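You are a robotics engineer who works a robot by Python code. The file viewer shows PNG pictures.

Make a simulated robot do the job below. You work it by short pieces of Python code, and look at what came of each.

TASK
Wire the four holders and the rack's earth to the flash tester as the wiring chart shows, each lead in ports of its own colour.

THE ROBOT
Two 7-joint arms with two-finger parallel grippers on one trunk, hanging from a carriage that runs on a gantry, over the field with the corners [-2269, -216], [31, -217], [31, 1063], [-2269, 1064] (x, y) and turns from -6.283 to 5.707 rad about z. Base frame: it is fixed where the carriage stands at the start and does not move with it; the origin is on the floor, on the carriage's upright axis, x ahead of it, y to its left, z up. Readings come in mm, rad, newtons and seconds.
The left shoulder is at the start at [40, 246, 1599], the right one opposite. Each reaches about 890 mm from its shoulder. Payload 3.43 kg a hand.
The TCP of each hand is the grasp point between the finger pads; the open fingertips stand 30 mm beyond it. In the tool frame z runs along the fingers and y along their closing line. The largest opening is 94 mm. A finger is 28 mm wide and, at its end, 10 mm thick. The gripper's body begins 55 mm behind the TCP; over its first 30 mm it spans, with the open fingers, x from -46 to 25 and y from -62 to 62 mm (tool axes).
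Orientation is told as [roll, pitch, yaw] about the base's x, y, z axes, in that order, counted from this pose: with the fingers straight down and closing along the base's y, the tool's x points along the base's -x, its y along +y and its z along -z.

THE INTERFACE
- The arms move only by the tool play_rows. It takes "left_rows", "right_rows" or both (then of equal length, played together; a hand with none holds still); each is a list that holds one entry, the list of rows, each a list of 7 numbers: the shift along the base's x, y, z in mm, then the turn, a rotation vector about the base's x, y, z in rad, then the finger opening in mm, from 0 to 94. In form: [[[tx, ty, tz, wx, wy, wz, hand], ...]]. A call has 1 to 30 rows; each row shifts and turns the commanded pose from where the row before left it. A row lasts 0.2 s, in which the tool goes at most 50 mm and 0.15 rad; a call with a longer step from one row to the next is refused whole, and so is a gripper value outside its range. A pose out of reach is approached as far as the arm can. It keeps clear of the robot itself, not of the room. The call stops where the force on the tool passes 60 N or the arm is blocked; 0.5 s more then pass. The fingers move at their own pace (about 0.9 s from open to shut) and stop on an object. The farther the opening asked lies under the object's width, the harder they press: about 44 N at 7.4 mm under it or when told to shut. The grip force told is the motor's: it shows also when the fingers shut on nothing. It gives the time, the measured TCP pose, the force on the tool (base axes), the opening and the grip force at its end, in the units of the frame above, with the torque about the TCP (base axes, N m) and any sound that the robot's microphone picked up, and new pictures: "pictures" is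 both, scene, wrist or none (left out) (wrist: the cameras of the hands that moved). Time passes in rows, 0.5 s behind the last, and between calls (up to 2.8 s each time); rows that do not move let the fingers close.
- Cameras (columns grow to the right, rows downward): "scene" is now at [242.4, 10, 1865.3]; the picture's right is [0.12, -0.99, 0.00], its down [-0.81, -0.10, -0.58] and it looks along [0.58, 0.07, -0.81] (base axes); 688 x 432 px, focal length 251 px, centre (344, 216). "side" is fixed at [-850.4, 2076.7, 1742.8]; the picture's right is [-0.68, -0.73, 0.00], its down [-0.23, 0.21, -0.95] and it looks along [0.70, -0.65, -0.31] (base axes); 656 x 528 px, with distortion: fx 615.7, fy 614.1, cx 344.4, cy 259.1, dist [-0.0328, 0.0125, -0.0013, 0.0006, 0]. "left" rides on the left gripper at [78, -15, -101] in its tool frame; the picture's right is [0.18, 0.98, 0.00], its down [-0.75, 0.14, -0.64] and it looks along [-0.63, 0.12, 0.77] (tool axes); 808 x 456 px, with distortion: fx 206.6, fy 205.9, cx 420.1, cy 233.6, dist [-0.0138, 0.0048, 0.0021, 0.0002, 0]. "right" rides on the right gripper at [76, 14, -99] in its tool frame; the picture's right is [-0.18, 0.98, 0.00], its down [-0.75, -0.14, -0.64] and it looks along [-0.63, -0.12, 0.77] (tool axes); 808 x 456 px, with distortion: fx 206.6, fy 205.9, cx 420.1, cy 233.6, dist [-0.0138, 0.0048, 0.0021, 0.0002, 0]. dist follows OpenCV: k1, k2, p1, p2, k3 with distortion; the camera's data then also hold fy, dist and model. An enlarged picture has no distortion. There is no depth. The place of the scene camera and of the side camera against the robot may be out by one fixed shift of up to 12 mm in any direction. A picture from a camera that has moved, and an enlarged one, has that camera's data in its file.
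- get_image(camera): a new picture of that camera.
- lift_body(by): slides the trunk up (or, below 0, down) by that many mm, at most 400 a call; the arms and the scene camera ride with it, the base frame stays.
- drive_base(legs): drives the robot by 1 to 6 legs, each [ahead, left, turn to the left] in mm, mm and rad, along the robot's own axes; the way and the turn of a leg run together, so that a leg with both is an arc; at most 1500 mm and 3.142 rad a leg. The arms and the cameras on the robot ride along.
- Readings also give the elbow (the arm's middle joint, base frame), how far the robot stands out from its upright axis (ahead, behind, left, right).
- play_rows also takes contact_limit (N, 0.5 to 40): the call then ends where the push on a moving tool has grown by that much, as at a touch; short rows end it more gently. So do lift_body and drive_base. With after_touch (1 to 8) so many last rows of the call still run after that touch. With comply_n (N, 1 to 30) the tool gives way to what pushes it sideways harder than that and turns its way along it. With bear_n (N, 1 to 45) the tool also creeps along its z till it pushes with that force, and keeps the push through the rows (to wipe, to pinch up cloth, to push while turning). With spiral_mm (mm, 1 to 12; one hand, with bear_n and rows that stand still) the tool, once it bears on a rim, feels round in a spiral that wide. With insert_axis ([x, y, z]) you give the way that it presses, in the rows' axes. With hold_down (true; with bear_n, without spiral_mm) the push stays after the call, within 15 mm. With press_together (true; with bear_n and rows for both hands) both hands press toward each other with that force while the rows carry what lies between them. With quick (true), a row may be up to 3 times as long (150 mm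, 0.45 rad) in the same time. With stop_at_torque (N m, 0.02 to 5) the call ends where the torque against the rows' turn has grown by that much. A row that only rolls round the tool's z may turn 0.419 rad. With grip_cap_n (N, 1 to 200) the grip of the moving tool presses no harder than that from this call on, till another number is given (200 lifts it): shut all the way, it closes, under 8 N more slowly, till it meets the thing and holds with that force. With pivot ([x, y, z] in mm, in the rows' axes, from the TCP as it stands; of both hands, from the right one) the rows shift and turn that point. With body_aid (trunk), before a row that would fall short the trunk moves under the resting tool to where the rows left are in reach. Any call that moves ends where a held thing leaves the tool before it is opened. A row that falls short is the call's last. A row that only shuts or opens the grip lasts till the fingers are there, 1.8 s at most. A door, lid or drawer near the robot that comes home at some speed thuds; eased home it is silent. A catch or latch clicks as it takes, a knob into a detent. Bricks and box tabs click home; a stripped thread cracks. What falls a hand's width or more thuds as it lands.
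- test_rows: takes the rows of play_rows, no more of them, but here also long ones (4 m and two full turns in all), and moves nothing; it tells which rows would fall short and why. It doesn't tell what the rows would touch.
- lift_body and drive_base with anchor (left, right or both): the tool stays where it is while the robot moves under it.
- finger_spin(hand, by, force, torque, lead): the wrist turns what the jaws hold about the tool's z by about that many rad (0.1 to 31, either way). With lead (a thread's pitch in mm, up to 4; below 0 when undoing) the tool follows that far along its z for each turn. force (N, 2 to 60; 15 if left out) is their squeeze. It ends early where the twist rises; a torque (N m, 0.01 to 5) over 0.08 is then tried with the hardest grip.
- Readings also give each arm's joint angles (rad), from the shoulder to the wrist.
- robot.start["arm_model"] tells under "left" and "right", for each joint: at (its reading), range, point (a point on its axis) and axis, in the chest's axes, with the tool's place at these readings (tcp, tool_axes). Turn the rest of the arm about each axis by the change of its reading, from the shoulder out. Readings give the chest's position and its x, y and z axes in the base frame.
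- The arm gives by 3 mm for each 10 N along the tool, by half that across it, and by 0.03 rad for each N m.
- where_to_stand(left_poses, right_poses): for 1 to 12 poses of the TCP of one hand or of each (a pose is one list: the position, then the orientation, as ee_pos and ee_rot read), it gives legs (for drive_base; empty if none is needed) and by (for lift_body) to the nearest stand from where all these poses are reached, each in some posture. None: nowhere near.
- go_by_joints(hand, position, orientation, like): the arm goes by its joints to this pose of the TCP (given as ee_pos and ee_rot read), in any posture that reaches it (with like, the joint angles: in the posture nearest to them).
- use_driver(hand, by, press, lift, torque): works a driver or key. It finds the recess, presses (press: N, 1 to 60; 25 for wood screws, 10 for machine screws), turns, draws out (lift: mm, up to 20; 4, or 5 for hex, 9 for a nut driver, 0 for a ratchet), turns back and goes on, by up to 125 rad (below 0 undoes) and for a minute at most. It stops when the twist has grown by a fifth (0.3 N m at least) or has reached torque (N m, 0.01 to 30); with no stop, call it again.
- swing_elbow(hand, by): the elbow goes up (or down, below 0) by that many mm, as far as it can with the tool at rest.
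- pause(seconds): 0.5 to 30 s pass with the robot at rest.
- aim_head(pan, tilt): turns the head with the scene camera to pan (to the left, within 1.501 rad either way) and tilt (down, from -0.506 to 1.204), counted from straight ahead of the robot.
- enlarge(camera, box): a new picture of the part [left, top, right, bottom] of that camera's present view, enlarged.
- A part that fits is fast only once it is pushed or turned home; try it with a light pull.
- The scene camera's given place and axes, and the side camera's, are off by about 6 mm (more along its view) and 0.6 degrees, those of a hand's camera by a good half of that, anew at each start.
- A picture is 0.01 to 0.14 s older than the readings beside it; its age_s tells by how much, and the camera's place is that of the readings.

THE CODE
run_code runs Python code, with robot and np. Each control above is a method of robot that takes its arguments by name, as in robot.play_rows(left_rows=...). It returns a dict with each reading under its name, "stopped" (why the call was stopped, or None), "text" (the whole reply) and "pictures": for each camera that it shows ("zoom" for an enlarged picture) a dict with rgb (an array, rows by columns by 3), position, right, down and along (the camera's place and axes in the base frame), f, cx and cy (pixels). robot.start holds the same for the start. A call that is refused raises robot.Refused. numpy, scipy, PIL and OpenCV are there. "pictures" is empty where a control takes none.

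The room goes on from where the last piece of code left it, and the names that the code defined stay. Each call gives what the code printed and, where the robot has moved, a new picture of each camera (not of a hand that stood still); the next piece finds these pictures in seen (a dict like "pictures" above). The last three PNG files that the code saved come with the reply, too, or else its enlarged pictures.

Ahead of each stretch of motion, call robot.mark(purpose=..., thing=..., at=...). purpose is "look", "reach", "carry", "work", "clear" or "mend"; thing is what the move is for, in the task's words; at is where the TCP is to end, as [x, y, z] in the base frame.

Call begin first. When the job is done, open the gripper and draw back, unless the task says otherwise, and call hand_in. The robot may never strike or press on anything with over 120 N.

Request:
begin()

```text
The code runs in /workdir/runs/start0.
clock: 0.0
left_ee_pos: [455.5, 553.4, 1121.2]
left_ee_rot: [-0.001, 0.0, 0.0]
left_contact_force: [0.1, 0.1, 0.4]
left_wrist_torque: [0.0, 0.02, 0.01]
left_gripper_width: 93.8
left_gripper_force: 0.1
left_joint angles: [0.312, 0.22, 0.618, 1.321, -0.072, -1.7, -0.581]
left_elbow: [165.5, 338.5, 1295.1]
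right_ee_pos: [301.5, -551.8, 1118.6]
right_ee_rot: [0.002, 0.001, 0.001]
right_contact_force: [0.0, 0.3, -0.7]
right_wrist_torque: [0.0, 0.01, -0.03]
right_gripper_width: 94.0
right_gripper_force: 0.0
right_joint angles: [-0.302, 1.335, -0.152, 1.656, -1.129, -0.262, 1.578]
right_elbow: [45.6, -576.1, 1506.7]
trunk travel left (down, up): [-752.0, 29.0]
robot x, y, heading: [1.9, -1.0, 0.003]
stands out: [509.0, 94.0, 615.0, 640.0]
chest position: [-0.2, -0.5, 1598.8]
chest axes: [[1.0, 0.0, 0.0], [0.0, 1.0, 0.0], [0.0, 0.0, 1.0]]
head pan, tilt: [0.12, 0.951]
at 0 s; pictures: scene, right, left, side
```

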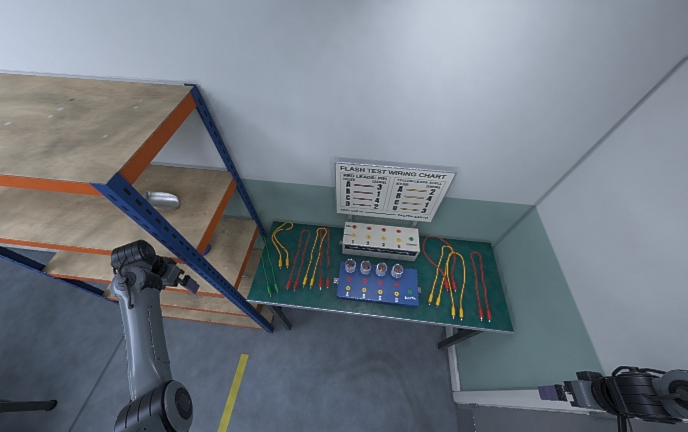

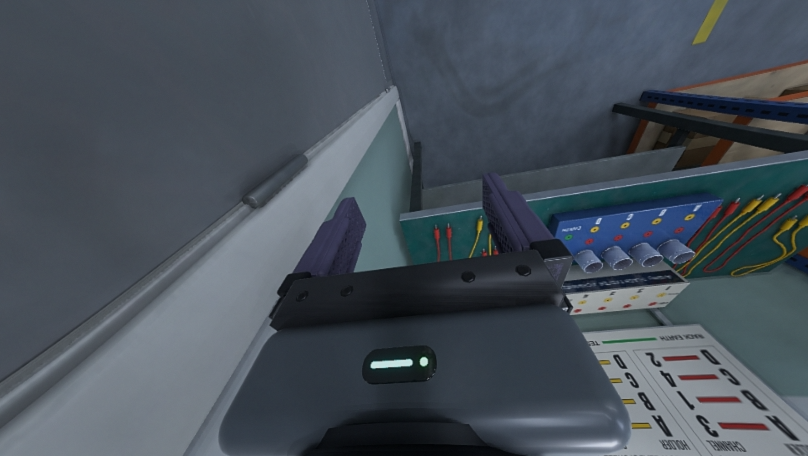

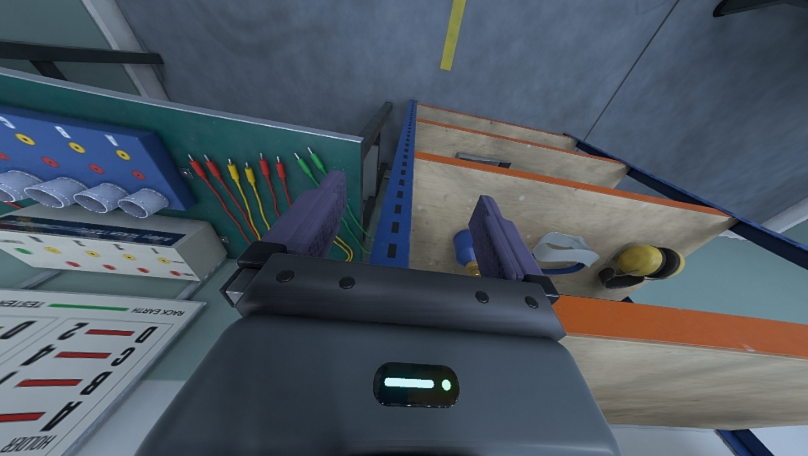

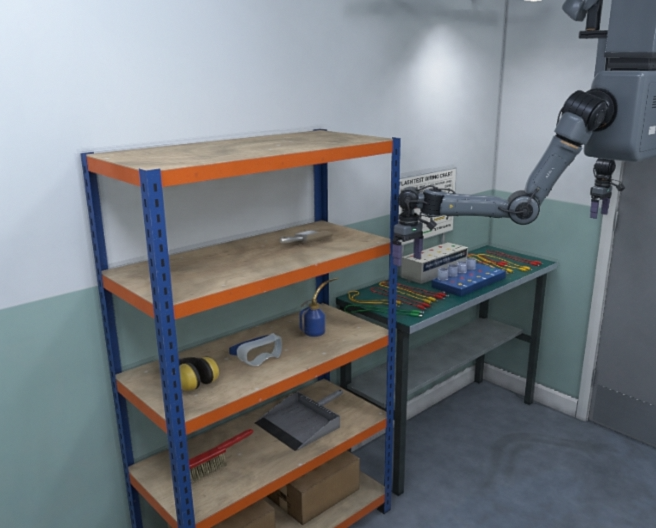

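```python
from PIL import Image
import json
print(robot.start.keys())
print(robot.start['arm_model'])
def zoom(cam, box, name):
    r = robot.enlarge(camera=cam, box=box)
    p = r['pictures']['zoom']
    Image.fromarray(p['rgb']).save(name)
    print(name, p['rgb'].shape, {k:v for k,v in p.items() if k!='rgb'})
    return p
z1=zoom('scene',[325,150,465,235],'z1.png')
z2=zoom('scene',[325,215,435,315],'z2.png')
z3=zoom('scene',[240,210,350,310],'z3.png')
```

```text
dict_keys(['stopped', 'text', 'clock', 'left_ee_pos', 'left_ee_rot', 'left_contact_force', 'left_wrist_torque', 'left_gripper_width', 'left_gripper_force', 'left_joint angles', 'left_elbow', 'right_ee_pos', 'right_ee_rot', 'right_contact_force', 'right_wrist_torque', 'right_gripper_width', 'right_gripper_force', 'right_joint angles', 'right_elbow', 'trunk travel left (down, up)', 'robot x, y, heading', 'stands out', 'chest position', 'chest axes', 'head pan, tilt', 'pictures', 'arm_model'])
{'left': {'at': [0.31189, 0.22009, 0.61802, 1.32069, -0.07121, -1.70047, -0.58032], 'range': [[-1.15192, 2.96706], [-0.40143, 2.56563], [-2.56563, 2.56563], [0.03491, 2.51327], [-1.46608, 1.46608], [-2.00713, 2.00713], [-3.00197, 3.00197]], 'point': [[40.0, 173.2, 0.0], [40.0, 246.2, 0.0], [70.4, 268.4, -94.4], [164.5, 337.8, -303.1], [390.9, 510.4, -297.6], [455.7, 552.9, -287.5], [455.7, 553.0, -342.5]], 'axis': [[0.0, -1.0, 0.0], [0.9518, 0.0, 0.3068], [-0.2994, -0.2184, 0.9288], [0.6061, -0.7954, 0.0084], [-0.1076, -0.0716, 0.9916], [0.5485, -0.8362, -0.0008], [0.0004, -0.0007, 1.0]], 'slides': [False, False, False, False, False, False, False], 'tcp': [455.6, 553.1, -477.5], 'tool_axes': [[-1.0, -0.0002, 0.0004], [-0.0002, 1.0, 0.0007], [-0.0004, 0.0007, -1.0]]}, 'right': {'at': [-0.30212, 1.33483, -0.15115, 1.65544,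 -1.12853, -0.26215, 1.57795], 'range': [[-1.15192, 2.96706], [-0.40143, 2.56563], [-2.56563, 2.56563], [0.03491, 2.51327], [-1.46608, 1.46608], [-2.00713, 2.00713], [-3.00197, 3.00197]], 'point': [[40.0, -173.2, 0.0], [40.0, -246.2, 0.0], [32.9, -345.0, -22.7], [44.6, -574.5, -89.2], [300.3, -571.5, -214.3], [300.2, -551.2, -289.8], [300.2, -551.2, -344.8]], 'axis': [[0.0, -1.0, 0.0], [-0.9547, 0.0, 0.2976], [-0.0696, -0.9723, -0.2233], [0.4298, -0.2312, 0.8728], [0.0068, -0.9658, -0.2591], [1.0, 0.0071, -0.0001], [-0.0001, 0.0, -1.0]], 'slides': [False, False, False, False, False, False, False], 'tcp': [300.2, -551.2, -479.8], 'tool_axes': [[-1.0, 0.0001, 0.0001], [0.0001, 1.0, 0.0], [-0.0001, 0.0, -1.0]]}}
z1.png (432, 688, 3) {'position': array([ 242.4,   10. , 1865.3]), 'right': array([ 0.12  , -0.9928,  0.    ]), 'down': array([-0.808 , -0.0977, -0.5811]), 'along': array([ 0.5769,  0.0697, -0.8139]), 'f': 1232.4, 'cx': 93.4, 'cy': 331.5, 'age_s': 0.052}
z2.png (432, 688, 3) {'position': array([ 242.4,   10. , 1865.3]), 'right': array([ 0.12  , -0.9928,  0.    ]), 'down': array([-0.808 , -0.0977, -0.5811]), 'along': array([ 0.5769,  0.0697, -0.8139]), 'f': 1083.3, 'cx': 188.5, 'cy': 4.3, 'age_s': 0.052}
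z3.png (432, 688, 3) {'position': array([ 242.4,   10. , 1865.3]), 'right': array([ 0.12  , -0.9928,  0.    ]), 'down': array([-0.808 , -0.0977, -0.5811]), 'along': array([ 0.5769,  0.0697, -0.8139]), 'f': 1083.3, 'cx': 555.7, 'cy': 25.9, 'age_s': 0.052}
at 0 s; pictures: z1.png, z2.png, z3.png
```

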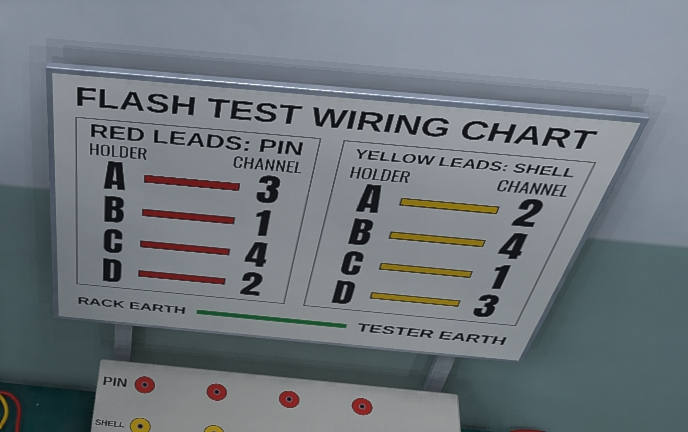

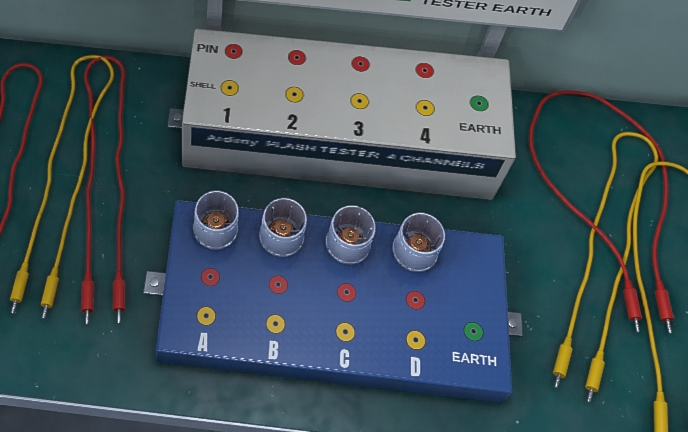

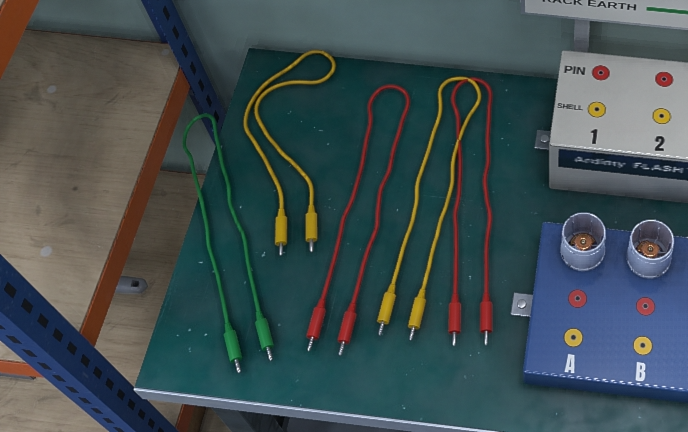

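```python
z4=zoom('scene',[405,225,525,335],'z4.png')
z5=zoom('side',[330,220,570,340],'z5.png')
z6=zoom('left',[0,60,400,330],'z6.png')
```

```text
z4.png (432, 688, 3) {'position': array([ 242.4,   10. , 1865.3]), 'right': array([ 0.12  , -0.9928,  0.    ]), 'down': array([-0.808 , -0.0977, -0.5811]), 'along': array([ 0.5769,  0.0697, -0.8139]), 'f': 984.8, 'cx': -131.2, 'cy': -35.3, 'age_s': 0.052}
z5.png (527, 656, 3) {'position': array([-850.4, 2076.7, 1742.8]), 'right': array([-0.6813, -0.732 ,  0.    ]), 'down': array([-0.2274,  0.2117, -0.9505]), 'along': array([ 0.6958, -0.6476, -0.3107]), 'f': 1675.6, 'cx': 39.1, 'cy': 205.9, 'age_s': 0.041}
z6.png (455, 808, 3) {'position': array([ 377.3,  538.2, 1220.9]), 'right': array([-0.1837,  0.983 ,  0.001 ]), 'down': array([0.7537, 0.1403, 0.6421]), 'along': array([ 0.631 ,  0.1187, -0.7667]), 'f': 342.9, 'cx': 705.8, 'cy': 294.3, 'age_s': 0.047}
at 0 s; pictures: z4.png, z5.png, z6.png
```

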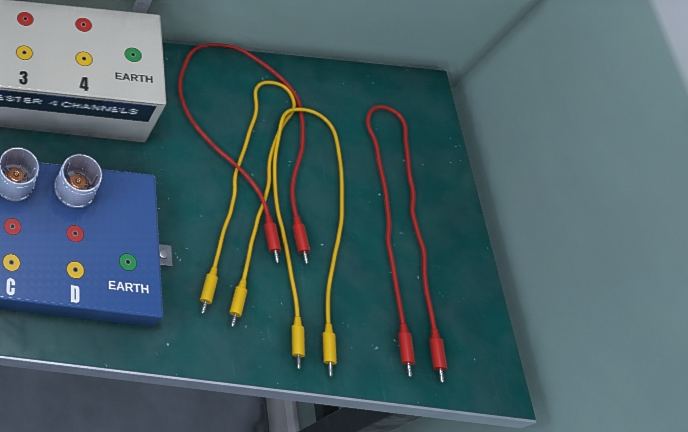

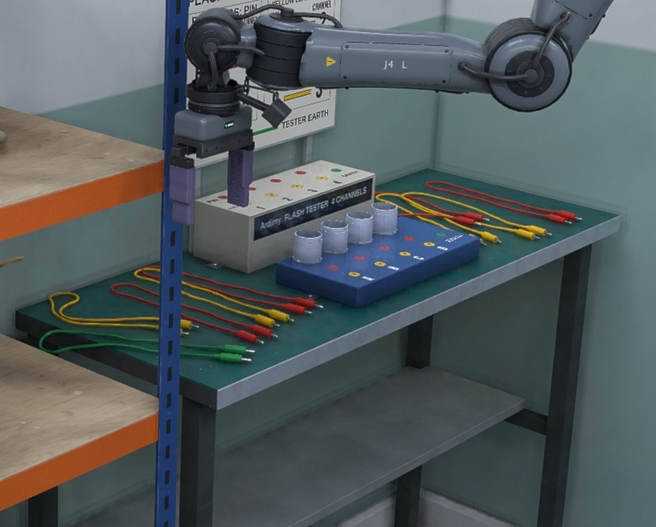

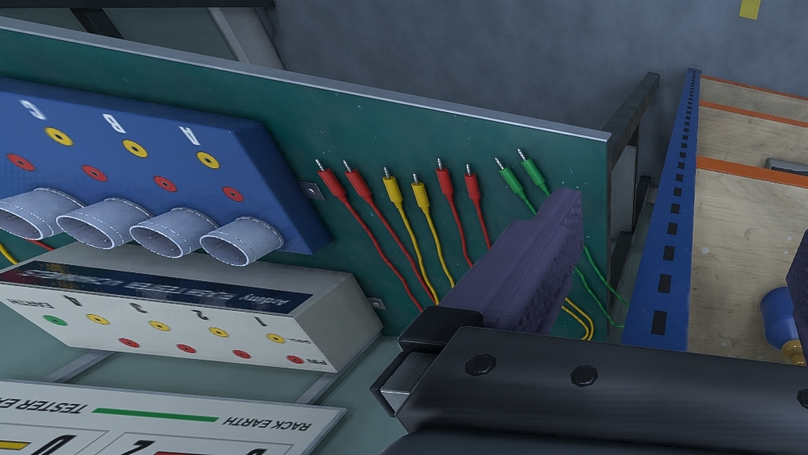

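```python
import cv2
from scipy.spatial.transform import Rotation as Rot
def ray(p,u,v):
    if 'dist' in p and p['dist'] is not None:
        K=np.array([[p['f'],0,p['cx']],[0,p.get('fy',p['f']),p['cy']],[0,0,1.]])
        x,y=cv2.undistortPoints(np.array([[[u,v]]],float),K,np.array(p['dist'],float))[0,0]
    else:
        x=(u-p['cx'])/p['f']; y=(v-p['cy'])/p['f']
    d=np.array(p['right'])*x+np.array(p['down'])*y+np.array(p['along'])
    return np.array(p['position'],float), d/np.linalg.norm(d)
def onz(p,u,v,z):
    o,d=ray(p,u,v); return o+d*(z-o[2])/d[2]
def tri(obs):
    A=np.zeros((3,3));b=np.zeros(3);rs=[]
    for p,u,v in obs:
        o,d=ray(p,u,v); M=np.eye(3)-np.outer(d,d); A+=M;b+=M@o; rs.append((o,M))
    X=np.linalg.solve(A,b)
    return X,[round(float(np.linalg.norm(M@(X-o))),1) for o,M in rs]
def proj(p,X):
    v=np.array(X,float)-p['position']
    c=np.array([v@p['right'],v@p['down'],v@p['along']])
    if 'dist' in p and p['dist'] is not None:
        K=np.array([[p['f'],0,p['cx']],[0,p.get('fy',p['f']),p['cy']],[0,0,1.]])
        return cv2.projectPoints(c[None],np.zeros(3),np.zeros(3),K,np.array(p['dist'],float))[0][0,0]
    return np.array([p['cx']+p['f']*c[0]/c[2],p['cy']+p['f']*c[1]/c[2]])
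np.set_printoptions(precision=1,suppress=True,linewidth=160)
print({k:v for k,v in robot.start['pictures']['left'].items() if k!='rgb'})
z7=zoom('right',[540,180,808,331],'z7.png')
z8=zoom('left',[0,100,240,290],'z8.png')
z9=zoom('side',[400,230,510,318],'z9.png')
```

```text
{'position': array([ 377.3,  538.2, 1220.9]), 'right': array([-0.2,  1. ,  0. ]), 'down': array([0.8, 0.1, 0.6]), 'along': array([ 0.6,  0.1, -0.8]), 'f': 206.6, 'cx': 420.1, 'cy': 233.6, 'fy': 205.9, 'dist': array([-0.,  0.,  0.,  0.,  0.]), 'model': 'radial', 'age_s': 0.047}
z7.png (455, 808, 3) {'position': array([ 223.4, -537.4, 1217.7]), 'right': array([ 0.2,  1. , -0. ]), 'down': array([ 0.8, -0.1,  0.6]), 'along': array([ 0.6, -0.1, -0.8]), 'f': 614.9, 'cx': -346.4, 'cy': 163.9, 'age_s': 0.024}
z8.png (455, 808, 3) {'position': array([ 377.3,  538.2, 1220.9]), 'right': array([-0.2,  1. ,  0. ]), 'down': array([0.8, 0.1, 0.6]), 'along': array([ 0.6,  0.1, -0.8]), 'f': 487.4, 'cx': 1003.2, 'cy': 321.7, 'age_s': 0.047}
z9.png (527, 656, 3) {'position': array([-850.4, 2076.7, 1742.8]), 'right': array([-0.7, -0.7,  0. ]), 'down': array([-0.2,  0.2, -1. ]), 'along': array([ 0.7, -0.6, -0.3]), 'f': 3657.8, 'cx': -330.4, 'cy': 174.1, 'age_s': 0.041}
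at 0 s; pictures: z7.png, z8.png, z9.png
```

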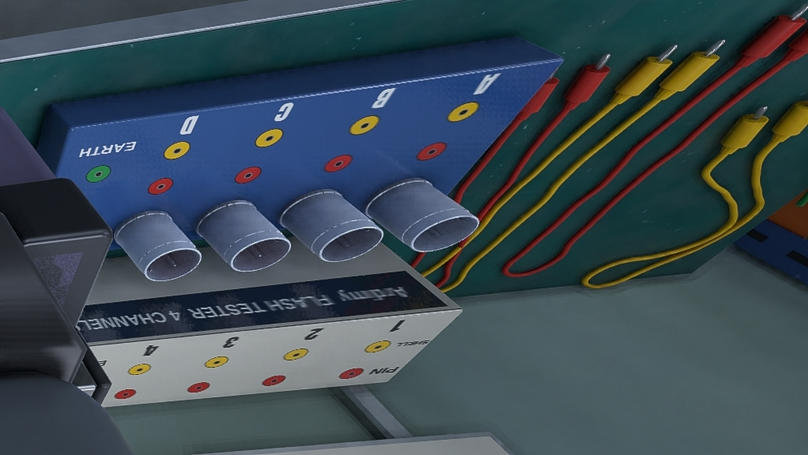

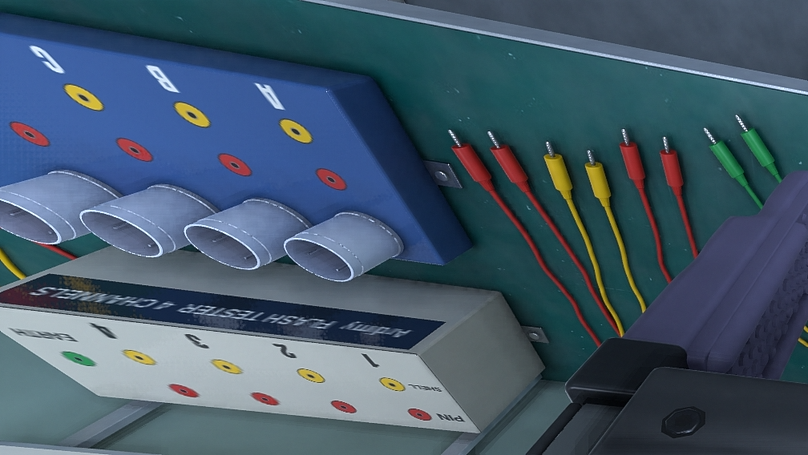

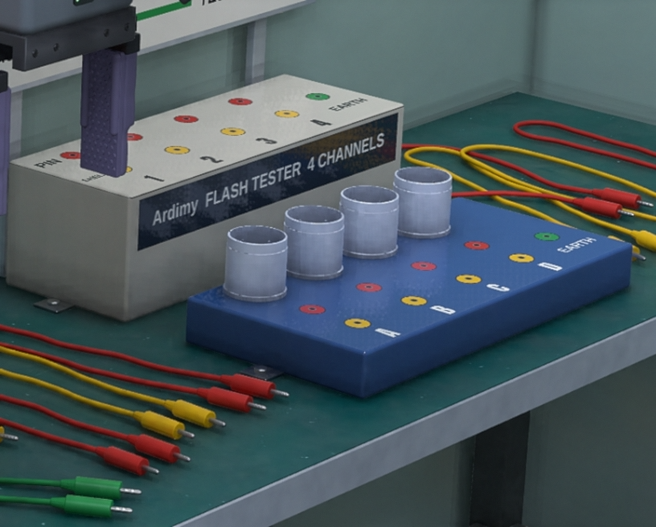

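```python
def refine(p,u,v,col,r=20):
    im=p['rgb'].astype(float); 
    hsv=cv2.cvtColor(p['rgb'],cv2.COLOR_RGB2HSV).astype(float)
    H,S,V=hsv[...,0],hsv[...,1],hsv[...,2]
    if col=='r': m=((H<10)|(H>165))&(S>70)
    elif col=='y': m=(H>15)&(H<35)&(S>90)
    else: m=(H>55)&(H<82)&(S>90)
    yy,xx=np.mgrid[:im.shape[0],:im.shape[1]]
    m&=((xx-u)**2+(yy-v)**2<r*r)
    pts=np.argwhere(m)[:,::-1].astype(np.int32)
    h=cv2.convexHull(pts); M=cv2.moments(h)
    return M['m10']/M['m00']+0.5,M['m01']/M['m00']+0.5
obs={
'Ay':[(z2,206,316),(z7,463,112),(z8,295,131),(z9,357,323)],
'By':[(z2,275,324),(z7,364,125),(z8,192,114),(z9,413,301)],
'Cy':[(z2,345,332),(z7,269,138),(z8,83,97),(z9,468,279)],
'Dy':[(z2,415,340),(z7,177,150),(z9,521,258)],
'Eg':[(z2,473,331),(z7,98,174),(z9,546,237)],
'Ar':[(z2,210,277),(z7,431,151),(z8,331,179),(z9,312,310)],
'Br':[(z2,278,284),(z7,338,163),(z8,234,165),(z9,368,288)],
'Cr':[(z2,346,292),(z7,248,175),(z8,134,149),(z9,423,266)],
'Dr':[(z2,415,300),(z7,160,186),(z8,29,134),(z9,476,245)],
'1y':[(z2,229,88),(z7,377,347),(z8,392,384)],
'2y':[(z2,294,94),(z7,296,354),(z8,311,375),(z9,177,150)],
'3y':[(z2,359,101),(z7,216,361),(z8,227,366),(z9,232,132)],
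'4y':[(z2,425,107),(z7,139,369),(z8,139,357),(z9,286,114)],
'Tg':[(z2,479,103),(z8,78,358),(z9,317,97)],
'1r':[(z2,233,51),(z7,351,373),(z8,419,414)],
'2r':[(z2,296,58),(z7,273,380),(z8,343,407)],
'3r':[(z2,360,64),(z7,198,387),(z8,264,399),(z9,185,119)],
'4r':[(z2,424,70),(z7,124,394),(z8,183,391),(z9,240,101)],
}
obs2={}
for k,o in obs.items():
    obs2[k]=[(p,)+refine(p,u,v,k[1],24 if p is z8 else 18) for p,u,v in o]
    print(k,*tri(obs2[k]), tri([q for q in obs2[k] if q[0] is z7 or q[0] is z8 or q[0] is z2])[0])
```

```text
Ay [609.2  32.6 829.2] [4.5, 4.7, 11.9, 9.1] [605.6  29.4 833.1]
By [609.3 -35.3 829.3] [4.5, 4.9, 11.9, 9.0] [605.7 -38.3 833.2]
Cy [ 609.5 -103.1  829.5] [4.7, 5.4, 11.9, 9.1] [ 605.8 -105.8  833.3]
Dy [ 614.7 -168.4  822.2] [3.3, 2.5, 4.2] [ 614.2 -168.5  818.9]
Eg [ 630.2 -224.8  821.9] [3.6, 2.6, 4.3] [ 629.7 -225.1  818.6]
Ar [649.1  32.6 829. ] [4.5, 4.4, 12.1, 9.4] [645.1  29.4 833.1]
Br [649.3 -35.2 829.2] [4.7, 4.8, 12.2, 9.3] [645.3 -38.2 833.2]
Cr [ 649.5 -103.1  829.2] [4.7, 5.1, 12.1, 9.3] [ 645.5 -105.8  833.2]
Dr [ 649.6 -170.8  829.5] [4.9, 5.5, 12.1, 9.4] [ 645.5 -173.3  833.4]
1y [826.7  30.2 896.6] [7.3, 5.9, 5.7] [826.7  30.2 896.6]
2y [832.5 -34.4 892.4] [4.6, 4.1, 12.7, 10.3] [826.8 -37.4 896.6]
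3y [ 832.8 -102.4  892.5] [4.8, 4.5, 12.8, 10.3] [ 827.1 -105.2  896.6]
4y [ 832.7 -170.1  892.7] [5.0, 4.9, 12.9, 10.5] [ 826.9 -172.6  896.7]
Tg [ 839.6 -218.5  898.5] [1.1, 10.7, 11.5] [ 831.  -217.6  908.1]
1r [872.5  30.3 896.5] [7.5, 5.8, 5.7] [872.5  30.3 896.5]
2r [872.7 -37.3 896.5] [7.7, 6.0, 5.9] [872.7 -37.3 896.5]
3r [ 878.9 -102.1  892.3] [4.9, 4.3, 13.2, 10.6] [ 872.6 -104.9  896.7]
4r [ 879.  -170.   892.5] [5.0, 4.8, 13.1, 10.8] [ 872.7 -172.4  896.7]
at 0 s; pictures: none, as the robot has not moved
```

```python
za=zoom('scene',[250,245,345,305],'za.png')
zb=zoom('scene',[415,270,510,330],'zb.png')
zc=zoom('left',[170,125,350,227],'zc.png')
```

```text
za.png (432, 688, 3) {'position': array([ 242.4,   10. , 1865.3]), 'right': array([ 0.1, -1. ,  0. ]), 'down': array([-0.8, -0.1, -0.6]), 'along': array([ 0.6,  0.1, -0.8]), 'f': 1805.6, 'cx': 678.8, 'cy': -208.8, 'age_s': 0.052}
zb.png (432, 688, 3) {'position': array([ 242.4,   10. , 1865.3]), 'right': array([ 0.1, -1. ,  0. ]), 'down': array([-0.8, -0.1, -0.6]), 'along': array([ 0.6,  0.1, -0.8]), 'f': 1805.6, 'cx': -509.2, 'cy': -388.8, 'age_s': 0.052}
zc.png (455, 808, 3) {'position': array([ 377.3,  538.2, 1220.9]), 'right': array([-0.2,  1. ,  0. ]), 'down': array([0.8, 0.1, 0.6]), 'along': array([ 0.6,  0.1, -0.8]), 'f': 900.5, 'cx': 1109.1, 'cy': 484.2, 'age_s': 0.047}
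at 0 s; pictures: za.png, zb.png, zc.png
```

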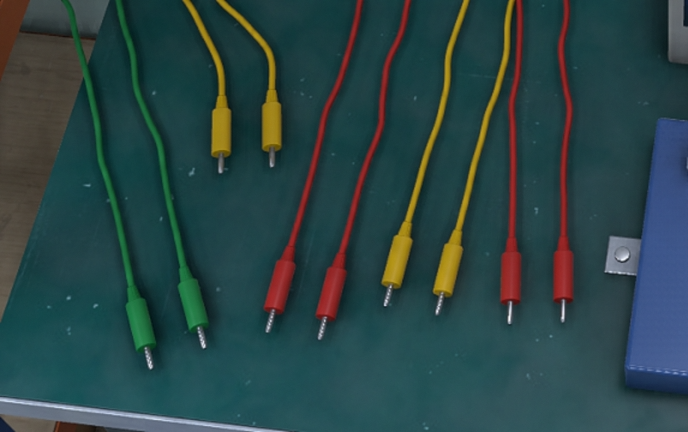

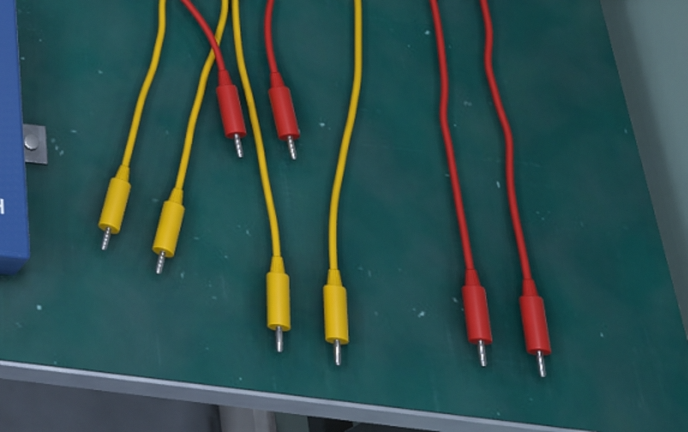

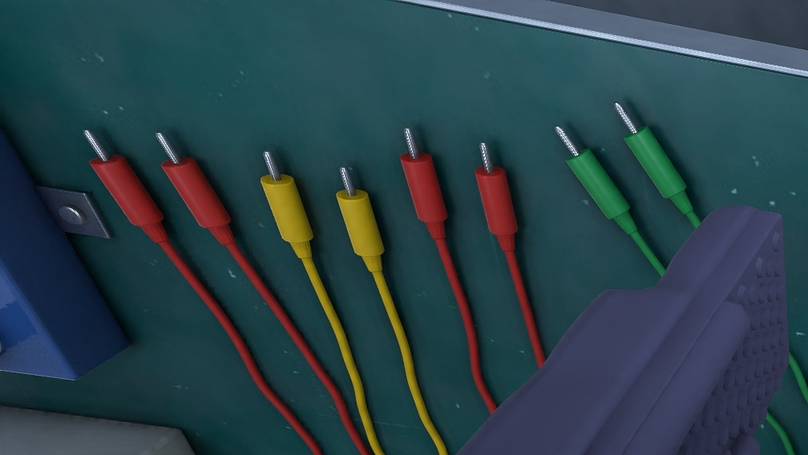

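```python
zd=zoom('scene',[415,230,480,285],'zd.png')
ze=zoom('scene',[265,215,340,265],'ze.png')
zf=zoom('right',[400,195,520,265],'zf.png')
```

```text
zd.png (432, 688, 3) {'position': array([ 242.4,   10. , 1865.3]), 'right': array([ 0.1, -1. ,  0. ]), 'down': array([-0.8, -0.1, -0.6]), 'along': array([ 0.6,  0.1, -0.8]), 'f': 1969.7, 'cx': -468.9, 'cy': -110.0, 'age_s': 0.052}
ze.png (432, 688, 3) {'position': array([ 242.4,   10. , 1865.3]), 'right': array([ 0.1, -1. ,  0. ]), 'down': array([-0.8, -0.1, -0.6]), 'along': array([ 0.6,  0.1, -0.8]), 'f': 2166.7, 'cx': 702.6, 'cy': 8.6, 'age_s': 0.052}
zf.png (455, 808, 3) {'position': array([ 223.4, -537.4, 1217.7]), 'right': array([ 0.2,  1. , -0. ]), 'down': array([ 0.8, -0.1,  0.6]), 'along': array([ 0.6, -0.1, -0.8]), 'f': 1335.2, 'cx': 144.9, 'cy': 251.8, 'age_s': 0.024}
at 0 s; pictures: zd.png, ze.png, zf.png
```

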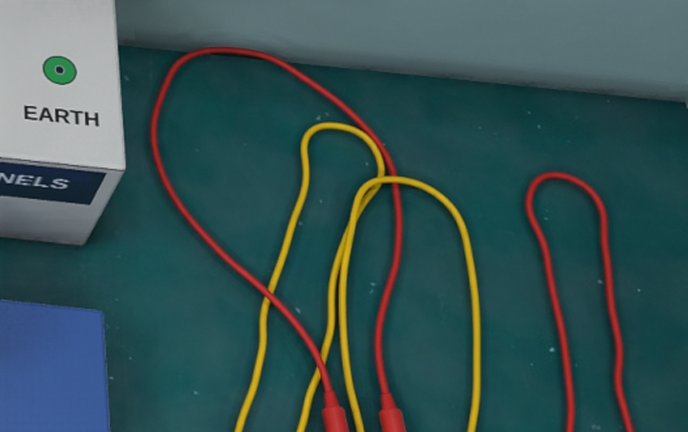

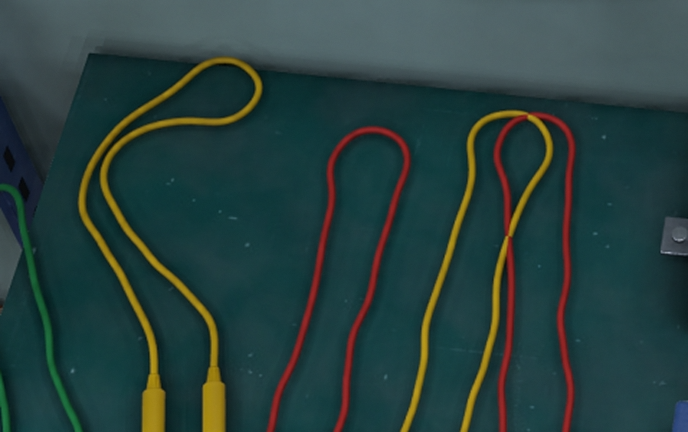

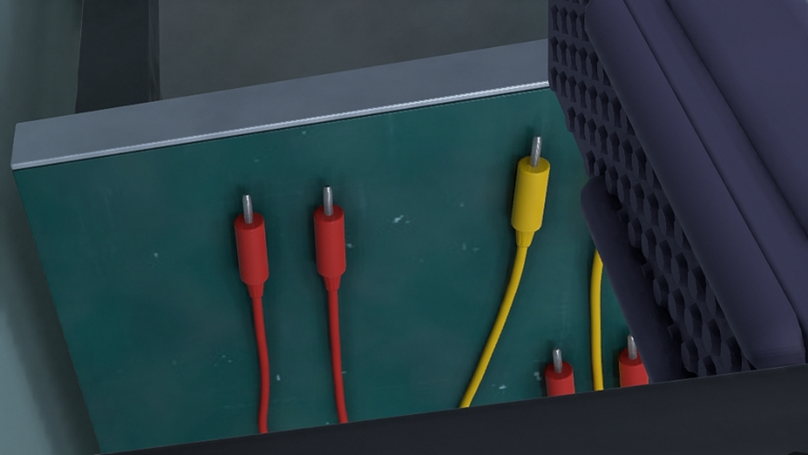

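```python
from scipy.optimize import least_squares
for p,c in [(z1,'scene'),(z2,'scene'),(z3,'scene'),(z4,'scene'),(z5,'side'),(z6,'left'),(z7,'right'),(z8,'left'),(z9,'side'),(za,'scene'),(zb,'scene'),(zc,'left'),(zd,'scene'),(ze,'scene'),(zf,'right')]: p['cam']=c
OBS={k:list(v) for k,v in obs2.items()}
def add(p,d):
    for k,(u,v) in d.items(): OBS.setdefault(k,[]).append((p,u,v))
add(za,dict(G1=(151,368),G2=(204,348),Y1a=(221,173),Y1b=(272,166),R1a=(269,332),R1b=(321,338),Y2a=(387,305),Y2b=(439,314),R2a=(510,323),R2b=(563,321)))
add(zc,dict(R2b=(86,131),R2a=(158,133),Y2b=(267,152),Y2a=(344,168),R1b=(408,128),R1a=(483,143),G2=(558,127),G1=(617,103)))
add(z9,dict(R2b=(289,395),R2a=(266,408),Y2b=(225,424),Y2a=(194,436),R1b=(190,459),R1a=(159,471),G2=(140,492),G1=(132,511)))
add(z7,dict(R2a=(609,55),Y2b=(676,45),Y2a=(724,41),R1b=(799,7),Y1b=(766,107)))
add(zb,dict(R3a=(241,157),R3b=(294,159),Y4b=(338,365),R4a=(484,366),R4b=(543,377)))
add(zf,dict(R4b=(247,195),R4a=(328,185),Y4b=(538,137),R3b=(557,349),R3a=(631,336)))
add(z3,dict(FL=(135,388)));add(z6,dict(FL=(608,140)));add(z5,dict(FL=(218,390),FR=(620,213)));add(z4,dict(FR=(535,421)));add(zf,dict(FR=(14,168)))
del OBS['Y1a']
CAMS=['scene','side','left','right']
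CAL={c:np.zeros(6) for c in CAMS}
def camR(p):
    R=np.array([p['right'],p['down'],p['along']],float).T
    U,S,Vt=np.linalg.svd(R); return U@Vt
def corr(p,cal=None):
    cal=CAL if cal is None else cal
    d=cal[p['cam']]; R=camR(p); R2=R@Rot.from_rotvec(d[3:]).as_matrix()
    q=dict(p); q['position']=np.array(p['position'])+R@d[:3]; q['right'],q['down'],q['along']=R2.T
    return q
def bundle(OBS,sig_px=1.0):
    keys=list(OBS); X0=np.array([tri(OBS[k])[0] for k in keys])
    sg={'scene':(7,0.008),'side':(7,0.008),'left':(2.5,0.005),'right':(2.5,0.005)}
    pics={id(p):p for k in keys for p,u,v in OBS[k]}
    def f(x):
        cal={c:x[6*i:6*i+6]*np.array([1,1,1,1e-3,1e-3,1e-3]) for i,c in enumerate(CAMS)}
        P=x[24:].reshape(-1,3); r=[]
        cp={i:corr(p,cal) for i,p in pics.items()}
        for k,X in zip(keys,P):
            for p,u,v in OBS[k]:
                s=1.0 if k in obs2 else 2.0
                r+=list((proj(cp[id(p)],X)-[u,v])/s)
        for c in CAMS: r+=list(cal[c][:3]/sg[c][0])+list(cal[c][3:]/sg[c][1])
        for grp,s in [([k for k in keys if k in obs2 and k[0] in 'ABCDE'],0.3),([k for k in keys if k in obs2 and k[0] in '1234T'],0.3),([k for k in keys if k not in obs2 and k[0] in 'RYG'],1.0)]:
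            z=np.array([P[keys.index(k),2] for k in grp]); r+=list((z-z.mean())/s)
        return np.array(r)
    s=least_squares(f,np.r_[np.zeros(24),X0.ravel()],loss='soft_l1')
    cov=np.linalg.inv(s.jac.T@s.jac); sd=np.sqrt(np.diag(cov))
    cal={c:s.x[6*i:6*i+6]*np.array([1,1,1,1e-3,1e-3,1e-3]) for i,c in enumerate(CAMS)}
    print('rms',np.sqrt(np.mean(s.fun**2)))
    for i,c in enumerate(CAMS): print(c,s.x[6*i:6*i+6],sd[6*i:6*i+6])
    return cal,dict(zip(keys,s.x[24:].reshape(-1,3))),dict(zip(keys,sd[24:].reshape(-1,3)))
CAL,PT,SD=bundle(OBS)
for k in PT: print(k,PT[k],SD[k])
```

```text
rms 0.3120841330847902
scene [ 2.9 -2.6 -5.6 -2.4  5.6 -1.9] [4.8 5.1 3.5 4.8 3.9 2.3]
side [ 2.5 -1.2  8.9  1.5  4.6  2.7] [ 5.8  5.1 10.1  2.2  2.4  3. ]
left [ 2.7 -1.1  2.1 -1.5  6.1  1.2] [3.3 2.2 2.8 3.2 2.8 2.2]
right [-0.9  0.9 -1.2 -1.   0.2  0.9] [2.6 2.3 2.5 3.1 2.8 2.1]
Ay [607.8  27.  829. ] [2.8 2.6 3.2]
By [607.9 -41.1 829. ] [2.9 2.6 3.2]
Cy [ 608.2 -109.1  829. ] [2.9 2.5 3.2]
Dy [ 608.4 -177.1  829. ] [2.9 2.5 3.2]
Eg [ 623.5 -233.1  829. ] [3.  2.6 3.2]
Ar [647.6  27.2 829. ] [2.9 2.7 3.2]
Br [647.9 -41.  829. ] [2.9 2.6 3.2]
Cr [ 648.1 -108.9  829. ] [3.  2.6 3.2]
Dr [ 648.3 -176.9  829. ] [3.  2.6 3.2]
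1y [830.6  28.1 892.8] [3.4 2.9 3.4]
2y [831.  -40.  892.8] [3.4 2.8 3.4]
3y [ 831.4 -108.2  892.8] [3.4 2.8 3.4]
4y [ 831.4 -176.1  892.8] [3.5 2.8 3.4]
Tg [ 843.8 -232.   892.8] [3.6 2.9 3.4]
1r [876.8  28.3 892.8] [3.5 2.9 3.4]
2r [877.1 -39.8 892.8] [3.6 2.9 3.4]
3r [ 877.3 -107.8  892.8] [3.6 2.9 3.4]
4r [ 877.6 -175.8  892.8] [3.6 2.8 3.4]
G1 [543.9 351.6 799.4] [2.9 3.1 3.4]
G2 [559.8 323.8 799.5] [2.9 3.1 3.4]
Y1b [677.3 312.6 799.5] [3.3 3.4 3.5]
R1a [573.8 288.2 799.4] [2.9 3.  3.4]
R1b [574.7 255.  797.9] [3.  3.1 3.5]
Y2a [598.  221.9 799.5] [2.9 2.9 3.4]
Y2b [596.4 189.8 799.5] [2.9 2.9 3.3]
R2a [596.  145.3 799.7] [2.9 2.8 3.3]
R2b [601.  113.6 799.5] [2.9 2.9 3.4]
R3a [ 654.3 -404.2  799.3] [3.4 2.8 3.4]
R3b [ 656.7 -435.7  799.2] [3.5 2.9 3.4]
Y4b [ 540.1 -444.2  799.4] [3.1 2.8 3.4]
R4a [ 548.8 -525.5  799.3] [3.2 3.  3.5]
R4b [ 547.3 -557.5  799.5] [3.3 3.1 3.5]
FL [518.  451.9 791.7] [3.3 3.6 4.4]
FR [ 521.3 -646.1  794.5] [3.9 3.6 4.8]
at 0 s; pictures: none, as the robot has not moved
```

```python
ZP=799.5
def oz(p,u,v,z): return onz(corr(p),u,v,z)
# tip, body front, body back, relief end
PL={'G1':(za,(151,368),(146,345),(136,300),(131,286)),'G2':(za,(204,348),(199,326),(189,281),(184,267)),
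'Y1a':(za,(221,173),(221,153),(222,109),(222,96)),'Y1b':(za,(272,166),(272,148),(272,103),(272,90)),
'R1a':(za,(269,332),(274,311),(287,262),(291,248)),'R1b':(za,(321,338),(325,317),(338,268),(341,253)),
'Y2a':(za,(387,305),(392,285),(404,237),(408,223)),'Y2b':(za,(439,314),(443,293),(455,245),(458,231)),
'R2a':(za,(510,323),(511,301),(512,252),(513,238)),'R2b':(za,(563,321),(563,299),(564,250),(565,236)),
'Y3a':(zb,(105,249),(109,229),(121,181),(125,167)),'Y3b':(zb,(159,274),(163,253),(175,204),(178,190)),
'R3a':(zb,(241,157),(236,135),(226,87),(223,73)),'R3b':(zb,(294,159),(289,137),(278,88),(275,73)),
'Y4a':(zb,(280,351),(279,328),(277,272),(276,257)),'Y4b':(zb,(338,365),(337,341),(335,286),(334,270)),
'R4a':(zb,(484,366),(481,342),(473,286),(471,270)),'R4b':(zb,(543,377),(539,352),(531,296),(528,280))}
PLUG={}
for k,(p,*px) in PL.items():
    P=np.array([oz(p,u,v,ZP) for u,v in px]); d=P[3]-P[0]; 
    PLUG[k]=(P[0],d/np.linalg.norm(d))
    print(k,P[0],np.linalg.norm(P[1:]-P[0],axis=1),'dir deg',round(np.degrees(np.arctan2(d[1],d[0])),1))
print('dia',np.linalg.norm(oz(za,501,275,ZP)-oz(za,521,275,ZP)),np.linalg.norm(oz(zb,325,310,ZP)-oz(zb,347,310,ZP)))
def plen(p,pts): 
    P=np.array([oz(p,u,v,796) for u,v in pts]); return round(np.linalg.norm(np.diff(P,axis=0),axis=1).sum()),P.max(0),P.min(0)
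print('R1',plen(z3,[(322,298),(345,210),(366,150),(371,105),(378,90),(395,87),(407,100),(398,135),(381,190),(377,230),(353,303)]))
print('G',plen(z3,[(227,322),(210,250),(201,195),(186,145),(192,120),(205,116),(215,125),(222,175),(245,240),(259,310)]))
print('Y1',plen(z3,[(281,208),(276,180),(246,130),(255,95),(300,65),(318,52),(332,62),(325,80),(275,88),(257,110),(270,140),(308,178),(311,205)]))
print('R2',plen(z3,[(455,295),(458,190),(459,125),(454,100),(460,83),(480,80),(489,100),(487,200),(487,295)]))
print('R3',plen(z4,[(269,215),(250,180),(200,130),(181,90),(190,55),(215,45),(260,60),(295,95),(303,130),(294,185),(298,215)]))
print('R4',plen(z4,[(403,325),(388,230),(380,160),(369,120),(380,107),(400,115),(410,170),(422,240),(434,330)]))
print('Y4',plen(z4,[(297,318),(284,230),(274,170),(280,125),(300,109),(330,122),(342,175),(340,230),(328,290),(329,325)]))
print('Y3',plen(z4,[(214,268),(233,200),(238,160),(256,110),(257,90),(275,82),(294,100),(272,150),(264,200),(242,280)]))
c=corr
print('holder A top',tri([(c(z2),215,209),(c(z9),256,235),(c(z8),322,259),(c(z7),444,233)]))
print('holder D top',tri([(c(z2),420,232),(c(z9),423,175),(c(z7),173,265)]))
print('holder dia',np.linalg.norm(oz(z2,193,209,870)-oz(z2,238,211,870)))
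print('rack corners',[oz(z2,*q,829) for q in [(176,201),(503,236),(511,392),(157,352)]])
print('tester corners',[oz(z2,*q,893) for q in [(195,29),(509,59),(515,158),(183,122)]])
print('chart bottom left',tri([(c(z1),58,317),(c(z6),347,408)]))
print('table back',oz(z3,250,48,793),oz(z4,447,70,793))
for n,q in dict(tl=(48,65),tr=(648,115),br=(520,361),bl=(58,317)).items():
    o,d=ray(c(z1),*q); print(n,o+d*(925-o[0])/d[0])
S=robot.start['pictures']
for k in S: S[k]['cam']=k
print('post top',tri([(c(S['scene']),113,176),(c(S['side']),396,139)]))
print('post foot',oz(S['scene'],270,331,0),oz(S['side'],385,512,0))
print('rear post top',tri([(c(S['scene']),192,85),(c(S['side']),320,130)]))
print('wall right',oz(S['scene'],458,390,0),oz(S['side'],583,422,0),oz(S['side'],480,383,0))
```

```text
G1 [543.9 351.8 799.5] [14.7 44.2 53.9] dir deg 29.2
G2 [559.3 323.9 799.5] [14.2 43.8 53.7] dir deg 28.5
Y1a [669.1 343.2 799.5] [13.7 44.5 53.8] dir deg 14.5
Y1b [677.6 312.4 799.5] [12.4 44.  53.3] dir deg 14.2
R1a [573.4 287.8 799.5] [12.9 43.8 52.8] dir deg -0.5
R1b [573.6 256.1 799.5] [12.8 43.6 53.2] dir deg 0.1
Y2a [598.1 221.2 799.5] [12.6 43.4 52.7] dir deg -2.1
Y2b [596.4 188.9 799.5] [13.1 43.8 53. ] dir deg -1.6
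R2a [596.2 145.4 799.5] [13.5 44.4 53.4] dir deg 7.9
R2b [601.2 113.9 799.5] [13.6 44.4 53.5] dir deg 7.6
Y3a [ 589.2 -318.5  799.5] [12.4 43.4 52.8] dir deg -17.3
Y3b [ 578.5 -348.5  799.5] [12.9 44.2 53.3] dir deg -17.3
R3a [ 654.1 -404.   799.5] [13.4 43.5 52.4] dir deg 5.2
R3b [ 656.7 -435.5  799.5] [13.4 44.1 53.7] dir deg 4.6
Y4a [ 543.6 -412.5  799.5] [12.7 44.5 53.1] dir deg -5.0
Y4b [ 539.8 -444.   799.5] [13.2 44.3 53.5] dir deg -6.0
R4a [ 549.1 -525.8  799.5] [13.1 44.3 53.5] dir deg -3.2
R4b [ 547.1 -557.6  799.5] [13.5 44.7 53.7] dir deg -3.1
dia 12.221233231009174 12.630214256537538
R1 (547, array([890.9, 290. , 796. ]), array([628. , 249.8, 796. ]))
G (521, array([825.8, 488.7, 796. ]), array([592.9, 350.8, 796. ]))
Y1 (536, array([928.1, 426.6, 796. ]), array([723.5, 327.3, 796. ]))
R2 (550, array([912.6, 195.9, 796. ]), array([649.1, 121.4, 796. ]))
R3 (543, array([ 930.5, -312.5,  796. ]), array([ 709.9, -454.7,  796. ]))
R4 (550, array([ 865.9, -529.8,  796. ]), array([ 601.3, -574.4,  796. ]))
Y4 (555, array([ 851.3, -413.9,  796. ]), array([ 593.1, -492.1,  796. ]))
Y3 (548, array([ 885.5, -334.5,  796. ]), array([ 630.8, -449.2,  796. ]))
holder A top (array([700.3,  28.7, 872. ]), [1.4, 0.9, 1.3, 0.9])
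holder D top (array([ 700.9, -175.1,  872.7]), [1.6, 1.2, 1.0])
holder dia 44.98796014764319
rack corners [array([725.6,  71.8, 829. ]), array([ 727.4, -266.2,  829. ]), array([ 569.7, -266. ,  829. ]), array([566.9,  70.3, 829. ])]
tester corners [array([900.5,  72.7, 893. ]), array([ 903. , -265.7,  893. ]), array([ 783.9, -265.5,  893. ]), array([784.3,  71.7, 893. ])]
chart bottom left (array([911.7, 115. , 940.6]), [0.4, 0.4])
table back [925.8 452.1 793. ] [ 930.9 -646.8  793. ]
tl [ 925.   118.8 1239.3]
tr [ 925.  -316.9 1241.2]
br [ 925.  -315.9  924.9]
bl [925.  117.  921.5]
post top (array([ 549.8,  522.9, 1490.5]), [2.9, 2.9])
post foot [535.  544.9   0. ] [526.1 556.4   0. ]
rear post top (array([ 921.3,  533.6, 1491.1]), [1.4, 1.4])
wall right [ 346.5 -696.7    0. ] [ 283. -643.    0.] [ 874.8 -597.9    0. ]
at 0 s; pictures: none, as the robot has not moved
```

```python
zg=zoom('side',[370,175,480,265],'zg.png')
zh=zoom('scene',[525,360,640,432],'zh.png')
zi=zoom('right',[630,215,765,291],'zi.png')
```

```text
zg.png (527, 656, 3) {'position': array([-850.4, 2076.7, 1742.8]), 'right': array([-0.7, -0.7,  0. ]), 'down': array([-0.2,  0.2, -1. ]), 'along': array([ 0.7, -0.6, -0.3]), 'f': 3592.2, 'cx': -143.0, 'cy': 492.5, 'age_s': 0.041}
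zh.png (432, 688, 3) {'position': array([ 242.4,   10. , 1865.3]), 'right': array([ 0.1, -1. ,  0. ]), 'down': array([-0.8, -0.1, -0.6]), 'along': array([ 0.6,  0.1, -0.8]), 'f': 1500.3, 'cx': -1082.9, 'cy': -860.2, 'age_s': 0.052}
zi.png (455, 808, 3) {'position': array([ 223.4, -537.4, 1217.7]), 'right': array([ 0.2,  1. , -0. ]), 'down': array([ 0.8, -0.1,  0.6]), 'along': array([ 0.6, -0.1, -0.8]), 'f': 1214.5, 'cx': -1232.1, 'cy': 116.9, 'age_s': 0.024}
at 0 s; pictures: zg.png, zh.png, zi.png
```

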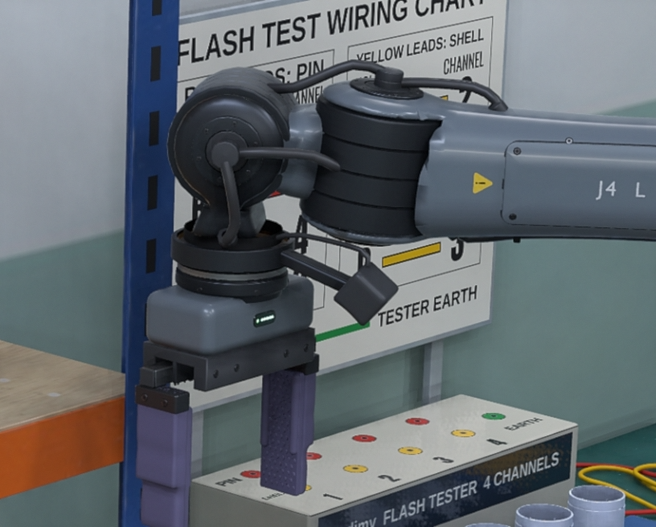

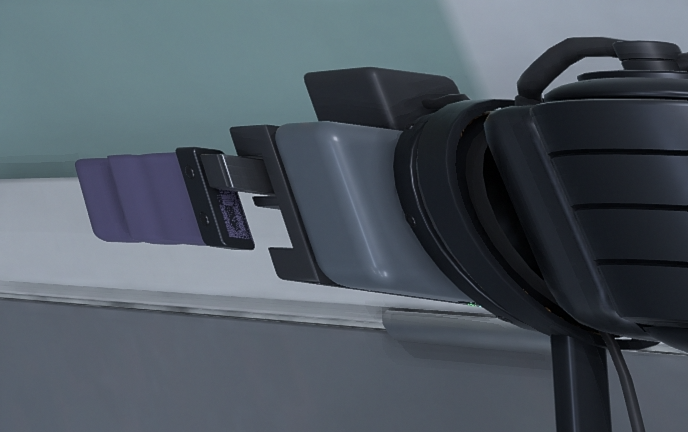

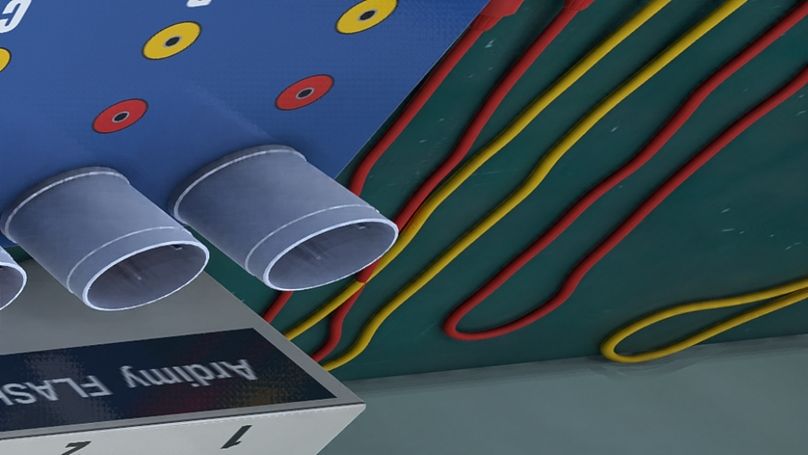

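```python
zj=zoom('side',[550,140,656,230],'zj.png')
zk=zoom('scene',[100,230,215,302],'zk.png')
zl=zoom('left',[220,150,560,342],'zl.png')
```

```text
zj.png (527, 656, 3) {'position': array([-850.4, 2076.7, 1742.8]), 'right': array([-0.7, -0.7,  0. ]), 'down': array([-0.2,  0.2, -1. ]), 'along': array([ 0.7, -0.6, -0.3]), 'f': 3571.7, 'cx': -1180.6, 'cy': 696.6, 'age_s': 0.041}
zk.png (432, 688, 3) {'position': array([ 242.4,   10. , 1865.3]), 'right': array([ 0.1, -1. ,  0. ]), 'down': array([-0.8, -0.1, -0.6]), 'along': array([ 0.6,  0.1, -0.8]), 'f': 1500.3, 'cx': 1459.8, 'cy': -83.1, 'age_s': 0.052}
zl.png (455, 808, 3) {'position': array([ 377.3,  538.2, 1220.9]), 'right': array([-0.2,  1. ,  0. ]), 'down': array([0.8, 0.1, 0.6]), 'along': array([ 0.6,  0.1, -0.8]), 'f': 483.7, 'cx': 475.8, 'cy': 199.8, 'age_s': 0.047}
at 0 s; pictures: zj.png, zk.png, zl.png
```

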